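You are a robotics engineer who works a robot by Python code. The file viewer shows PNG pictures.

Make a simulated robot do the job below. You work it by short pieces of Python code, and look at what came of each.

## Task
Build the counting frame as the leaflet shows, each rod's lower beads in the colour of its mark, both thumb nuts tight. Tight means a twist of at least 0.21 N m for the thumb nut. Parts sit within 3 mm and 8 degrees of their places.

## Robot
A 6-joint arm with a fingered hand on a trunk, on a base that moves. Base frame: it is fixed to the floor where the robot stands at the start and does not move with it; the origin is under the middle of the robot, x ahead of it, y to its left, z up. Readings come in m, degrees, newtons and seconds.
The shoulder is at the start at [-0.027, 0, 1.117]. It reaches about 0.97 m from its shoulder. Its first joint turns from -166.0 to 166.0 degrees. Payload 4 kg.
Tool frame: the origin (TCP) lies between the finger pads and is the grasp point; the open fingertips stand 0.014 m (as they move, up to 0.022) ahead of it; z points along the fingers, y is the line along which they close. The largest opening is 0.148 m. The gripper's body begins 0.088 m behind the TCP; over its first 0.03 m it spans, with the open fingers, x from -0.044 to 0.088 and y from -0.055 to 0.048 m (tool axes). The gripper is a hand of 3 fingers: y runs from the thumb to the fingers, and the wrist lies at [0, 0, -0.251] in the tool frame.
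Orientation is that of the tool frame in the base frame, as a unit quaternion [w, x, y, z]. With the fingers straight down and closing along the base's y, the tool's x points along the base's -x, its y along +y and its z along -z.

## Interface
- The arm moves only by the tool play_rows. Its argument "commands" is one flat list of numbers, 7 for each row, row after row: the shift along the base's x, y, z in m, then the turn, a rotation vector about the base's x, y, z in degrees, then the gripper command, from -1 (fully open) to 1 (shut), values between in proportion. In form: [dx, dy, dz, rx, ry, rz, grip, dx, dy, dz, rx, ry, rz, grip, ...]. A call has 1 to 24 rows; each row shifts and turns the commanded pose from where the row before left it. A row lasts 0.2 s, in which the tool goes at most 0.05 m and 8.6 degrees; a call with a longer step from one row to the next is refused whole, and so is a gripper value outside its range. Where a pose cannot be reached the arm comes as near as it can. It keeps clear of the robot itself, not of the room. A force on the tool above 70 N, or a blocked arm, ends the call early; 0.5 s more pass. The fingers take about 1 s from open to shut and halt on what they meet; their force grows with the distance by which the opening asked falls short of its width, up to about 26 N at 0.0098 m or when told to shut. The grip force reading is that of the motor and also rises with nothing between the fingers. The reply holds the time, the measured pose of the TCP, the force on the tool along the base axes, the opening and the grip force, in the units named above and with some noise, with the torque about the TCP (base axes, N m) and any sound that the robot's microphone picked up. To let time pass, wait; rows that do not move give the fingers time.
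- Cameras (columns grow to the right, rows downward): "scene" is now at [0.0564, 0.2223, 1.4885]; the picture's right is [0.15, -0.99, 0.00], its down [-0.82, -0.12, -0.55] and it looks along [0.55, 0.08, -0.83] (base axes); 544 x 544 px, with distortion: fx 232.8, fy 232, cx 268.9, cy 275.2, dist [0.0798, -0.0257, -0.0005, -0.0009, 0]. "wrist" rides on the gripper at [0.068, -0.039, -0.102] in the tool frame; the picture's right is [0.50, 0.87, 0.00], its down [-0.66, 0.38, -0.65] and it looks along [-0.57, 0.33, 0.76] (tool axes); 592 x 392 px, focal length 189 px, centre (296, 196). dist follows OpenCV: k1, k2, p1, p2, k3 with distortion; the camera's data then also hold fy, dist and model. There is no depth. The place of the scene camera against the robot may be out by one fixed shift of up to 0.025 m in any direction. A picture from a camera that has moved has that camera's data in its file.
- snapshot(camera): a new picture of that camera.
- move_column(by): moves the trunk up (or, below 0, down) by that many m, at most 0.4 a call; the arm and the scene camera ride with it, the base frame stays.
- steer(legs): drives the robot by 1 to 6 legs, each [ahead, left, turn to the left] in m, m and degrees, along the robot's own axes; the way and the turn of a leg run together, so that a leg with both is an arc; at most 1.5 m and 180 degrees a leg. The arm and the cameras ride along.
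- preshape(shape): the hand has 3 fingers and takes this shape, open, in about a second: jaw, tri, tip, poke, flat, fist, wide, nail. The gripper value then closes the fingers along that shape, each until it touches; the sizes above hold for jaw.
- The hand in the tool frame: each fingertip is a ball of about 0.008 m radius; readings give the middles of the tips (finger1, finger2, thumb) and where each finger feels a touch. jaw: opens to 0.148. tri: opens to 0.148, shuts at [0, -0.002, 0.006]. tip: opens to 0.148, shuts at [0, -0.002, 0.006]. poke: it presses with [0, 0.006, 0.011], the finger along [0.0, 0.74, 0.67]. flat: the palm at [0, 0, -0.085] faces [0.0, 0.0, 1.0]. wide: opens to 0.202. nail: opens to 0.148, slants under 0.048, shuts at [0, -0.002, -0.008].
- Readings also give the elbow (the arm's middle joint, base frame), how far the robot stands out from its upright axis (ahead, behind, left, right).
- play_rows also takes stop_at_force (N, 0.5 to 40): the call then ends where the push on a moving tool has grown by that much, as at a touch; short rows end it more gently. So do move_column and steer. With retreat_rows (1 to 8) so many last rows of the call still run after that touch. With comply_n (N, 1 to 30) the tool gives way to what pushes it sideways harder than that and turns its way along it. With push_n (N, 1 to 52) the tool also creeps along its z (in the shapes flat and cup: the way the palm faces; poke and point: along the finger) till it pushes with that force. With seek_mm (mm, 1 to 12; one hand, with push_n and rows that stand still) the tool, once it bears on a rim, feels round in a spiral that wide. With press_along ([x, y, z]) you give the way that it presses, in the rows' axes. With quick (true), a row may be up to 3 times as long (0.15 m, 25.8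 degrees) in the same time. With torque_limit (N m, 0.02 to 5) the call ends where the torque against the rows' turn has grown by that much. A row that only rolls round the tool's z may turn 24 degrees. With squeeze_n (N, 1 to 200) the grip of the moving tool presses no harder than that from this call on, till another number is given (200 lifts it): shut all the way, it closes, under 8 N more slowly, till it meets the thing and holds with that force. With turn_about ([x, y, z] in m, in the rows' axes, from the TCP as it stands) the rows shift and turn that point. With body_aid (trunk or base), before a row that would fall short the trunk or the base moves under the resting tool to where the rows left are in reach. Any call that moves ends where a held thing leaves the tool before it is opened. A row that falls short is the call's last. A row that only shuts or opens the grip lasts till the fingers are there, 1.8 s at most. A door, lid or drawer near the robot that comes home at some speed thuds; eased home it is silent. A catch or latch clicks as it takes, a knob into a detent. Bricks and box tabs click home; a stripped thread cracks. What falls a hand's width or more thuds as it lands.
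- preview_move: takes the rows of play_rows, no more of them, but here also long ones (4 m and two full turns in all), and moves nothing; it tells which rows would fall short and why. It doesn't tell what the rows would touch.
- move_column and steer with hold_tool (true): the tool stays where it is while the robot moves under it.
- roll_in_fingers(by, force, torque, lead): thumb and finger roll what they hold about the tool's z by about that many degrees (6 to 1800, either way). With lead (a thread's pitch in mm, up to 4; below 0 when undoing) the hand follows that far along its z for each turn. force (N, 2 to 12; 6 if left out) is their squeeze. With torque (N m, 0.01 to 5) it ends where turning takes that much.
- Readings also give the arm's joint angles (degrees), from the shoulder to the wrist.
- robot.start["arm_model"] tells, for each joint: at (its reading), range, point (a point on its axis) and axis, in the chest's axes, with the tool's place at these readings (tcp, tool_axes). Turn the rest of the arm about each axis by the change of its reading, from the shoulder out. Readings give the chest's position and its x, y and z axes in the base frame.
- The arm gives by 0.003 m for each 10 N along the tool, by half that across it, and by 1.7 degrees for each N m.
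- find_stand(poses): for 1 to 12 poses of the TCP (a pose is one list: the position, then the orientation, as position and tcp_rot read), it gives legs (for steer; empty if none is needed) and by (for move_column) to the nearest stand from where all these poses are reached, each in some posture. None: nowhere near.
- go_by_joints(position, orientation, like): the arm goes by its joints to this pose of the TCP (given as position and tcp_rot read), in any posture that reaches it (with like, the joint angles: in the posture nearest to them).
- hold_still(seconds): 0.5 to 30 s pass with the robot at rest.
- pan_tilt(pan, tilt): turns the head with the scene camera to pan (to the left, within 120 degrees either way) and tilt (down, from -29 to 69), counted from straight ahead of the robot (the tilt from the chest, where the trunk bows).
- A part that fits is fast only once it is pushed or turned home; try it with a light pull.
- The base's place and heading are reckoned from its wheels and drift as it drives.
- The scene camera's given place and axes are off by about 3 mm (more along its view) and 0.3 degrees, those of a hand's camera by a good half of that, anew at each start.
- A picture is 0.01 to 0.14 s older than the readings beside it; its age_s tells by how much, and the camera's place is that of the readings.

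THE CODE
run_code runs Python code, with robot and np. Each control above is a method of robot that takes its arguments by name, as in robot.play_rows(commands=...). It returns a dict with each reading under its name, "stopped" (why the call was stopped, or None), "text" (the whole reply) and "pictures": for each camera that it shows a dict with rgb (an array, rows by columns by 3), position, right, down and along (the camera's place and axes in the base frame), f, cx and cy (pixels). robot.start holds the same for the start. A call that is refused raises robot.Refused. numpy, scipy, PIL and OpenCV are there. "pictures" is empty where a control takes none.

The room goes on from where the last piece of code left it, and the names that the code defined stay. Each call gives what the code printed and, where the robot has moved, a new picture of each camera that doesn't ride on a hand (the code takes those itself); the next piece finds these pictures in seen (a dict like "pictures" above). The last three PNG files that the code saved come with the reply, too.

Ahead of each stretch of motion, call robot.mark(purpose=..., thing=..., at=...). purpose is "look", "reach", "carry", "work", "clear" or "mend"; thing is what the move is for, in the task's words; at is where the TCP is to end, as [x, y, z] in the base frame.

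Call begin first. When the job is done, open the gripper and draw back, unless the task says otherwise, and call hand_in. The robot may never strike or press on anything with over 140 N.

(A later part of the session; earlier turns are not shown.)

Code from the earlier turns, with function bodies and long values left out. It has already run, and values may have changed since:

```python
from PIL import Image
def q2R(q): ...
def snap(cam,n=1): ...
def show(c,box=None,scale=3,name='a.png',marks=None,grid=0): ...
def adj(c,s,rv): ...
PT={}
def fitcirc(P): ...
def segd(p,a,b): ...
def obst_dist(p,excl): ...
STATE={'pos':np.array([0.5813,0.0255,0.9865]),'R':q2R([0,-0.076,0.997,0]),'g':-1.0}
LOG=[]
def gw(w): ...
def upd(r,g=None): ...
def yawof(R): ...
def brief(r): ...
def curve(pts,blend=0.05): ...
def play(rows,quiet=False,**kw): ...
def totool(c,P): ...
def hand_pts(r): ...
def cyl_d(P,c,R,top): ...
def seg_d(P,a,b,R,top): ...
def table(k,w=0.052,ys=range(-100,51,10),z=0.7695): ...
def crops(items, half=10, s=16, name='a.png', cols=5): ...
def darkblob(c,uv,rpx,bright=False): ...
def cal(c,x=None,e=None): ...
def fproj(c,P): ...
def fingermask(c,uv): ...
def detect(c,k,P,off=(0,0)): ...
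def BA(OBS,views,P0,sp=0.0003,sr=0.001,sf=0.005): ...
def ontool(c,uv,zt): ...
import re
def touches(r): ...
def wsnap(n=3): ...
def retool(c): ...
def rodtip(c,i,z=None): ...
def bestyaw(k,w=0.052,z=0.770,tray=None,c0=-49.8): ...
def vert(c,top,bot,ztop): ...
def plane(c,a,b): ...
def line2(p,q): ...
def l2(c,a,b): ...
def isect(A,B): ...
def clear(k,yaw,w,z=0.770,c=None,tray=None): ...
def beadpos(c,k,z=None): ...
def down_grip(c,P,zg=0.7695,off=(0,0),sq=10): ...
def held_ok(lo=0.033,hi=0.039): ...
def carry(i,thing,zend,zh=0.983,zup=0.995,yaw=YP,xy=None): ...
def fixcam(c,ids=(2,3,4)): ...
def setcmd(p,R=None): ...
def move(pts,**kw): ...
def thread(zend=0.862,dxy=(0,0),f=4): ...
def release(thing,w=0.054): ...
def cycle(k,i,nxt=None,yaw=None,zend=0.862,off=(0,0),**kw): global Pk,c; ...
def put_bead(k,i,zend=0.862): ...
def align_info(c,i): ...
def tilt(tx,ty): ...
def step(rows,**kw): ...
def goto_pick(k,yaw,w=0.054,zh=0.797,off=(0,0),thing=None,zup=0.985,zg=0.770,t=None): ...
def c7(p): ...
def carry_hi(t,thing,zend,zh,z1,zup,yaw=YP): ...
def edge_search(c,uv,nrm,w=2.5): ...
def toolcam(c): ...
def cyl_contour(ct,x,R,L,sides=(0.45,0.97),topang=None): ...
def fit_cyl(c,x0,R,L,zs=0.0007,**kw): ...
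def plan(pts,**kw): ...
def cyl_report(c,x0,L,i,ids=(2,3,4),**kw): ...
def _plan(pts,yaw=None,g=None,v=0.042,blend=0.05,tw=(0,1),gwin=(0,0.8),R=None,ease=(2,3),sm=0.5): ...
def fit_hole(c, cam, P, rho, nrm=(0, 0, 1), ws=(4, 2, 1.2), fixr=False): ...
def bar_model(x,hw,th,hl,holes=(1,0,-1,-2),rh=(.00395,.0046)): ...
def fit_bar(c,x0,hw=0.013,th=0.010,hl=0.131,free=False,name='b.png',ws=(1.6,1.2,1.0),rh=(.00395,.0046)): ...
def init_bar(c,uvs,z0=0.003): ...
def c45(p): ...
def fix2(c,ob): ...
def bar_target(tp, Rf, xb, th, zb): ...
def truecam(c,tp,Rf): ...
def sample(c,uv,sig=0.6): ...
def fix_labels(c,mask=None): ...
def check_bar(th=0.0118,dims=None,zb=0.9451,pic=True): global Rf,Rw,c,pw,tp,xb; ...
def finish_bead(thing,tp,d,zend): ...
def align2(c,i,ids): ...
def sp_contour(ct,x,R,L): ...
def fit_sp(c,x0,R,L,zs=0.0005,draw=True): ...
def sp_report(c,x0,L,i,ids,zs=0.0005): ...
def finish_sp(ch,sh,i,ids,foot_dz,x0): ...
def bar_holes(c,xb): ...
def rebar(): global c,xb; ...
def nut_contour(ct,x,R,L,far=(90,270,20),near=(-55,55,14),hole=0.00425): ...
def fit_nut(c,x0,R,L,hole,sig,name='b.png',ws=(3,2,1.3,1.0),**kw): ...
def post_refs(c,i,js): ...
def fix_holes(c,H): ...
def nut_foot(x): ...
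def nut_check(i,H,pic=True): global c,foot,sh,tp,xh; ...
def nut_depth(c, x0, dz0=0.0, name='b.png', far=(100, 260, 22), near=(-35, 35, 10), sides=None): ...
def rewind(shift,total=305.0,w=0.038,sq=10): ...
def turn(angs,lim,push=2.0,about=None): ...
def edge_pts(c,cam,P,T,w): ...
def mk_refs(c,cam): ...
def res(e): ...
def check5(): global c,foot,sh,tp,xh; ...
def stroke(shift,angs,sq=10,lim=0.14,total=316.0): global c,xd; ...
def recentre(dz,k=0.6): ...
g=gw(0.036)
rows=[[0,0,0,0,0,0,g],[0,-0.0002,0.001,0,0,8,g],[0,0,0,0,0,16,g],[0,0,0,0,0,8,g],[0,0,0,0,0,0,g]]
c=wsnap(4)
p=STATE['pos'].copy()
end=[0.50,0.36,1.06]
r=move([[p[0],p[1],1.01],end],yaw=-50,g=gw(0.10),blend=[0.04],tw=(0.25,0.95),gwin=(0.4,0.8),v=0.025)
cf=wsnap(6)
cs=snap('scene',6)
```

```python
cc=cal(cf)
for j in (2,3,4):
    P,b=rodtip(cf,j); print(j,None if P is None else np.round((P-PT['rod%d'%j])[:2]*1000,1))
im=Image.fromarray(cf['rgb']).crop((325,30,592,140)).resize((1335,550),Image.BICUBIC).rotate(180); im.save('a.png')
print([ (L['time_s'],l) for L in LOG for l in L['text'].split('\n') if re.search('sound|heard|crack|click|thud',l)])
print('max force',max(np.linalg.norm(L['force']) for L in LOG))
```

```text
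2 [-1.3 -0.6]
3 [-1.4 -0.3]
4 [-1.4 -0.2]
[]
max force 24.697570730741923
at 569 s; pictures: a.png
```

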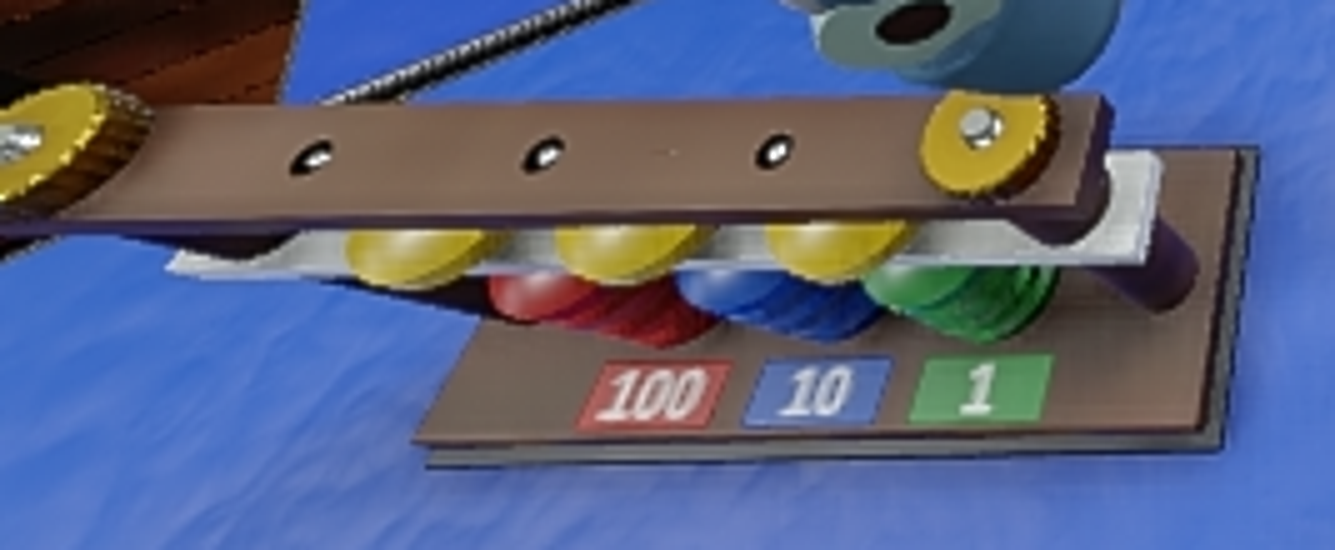

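Request:
hand_in()

```text
Handed in.
```

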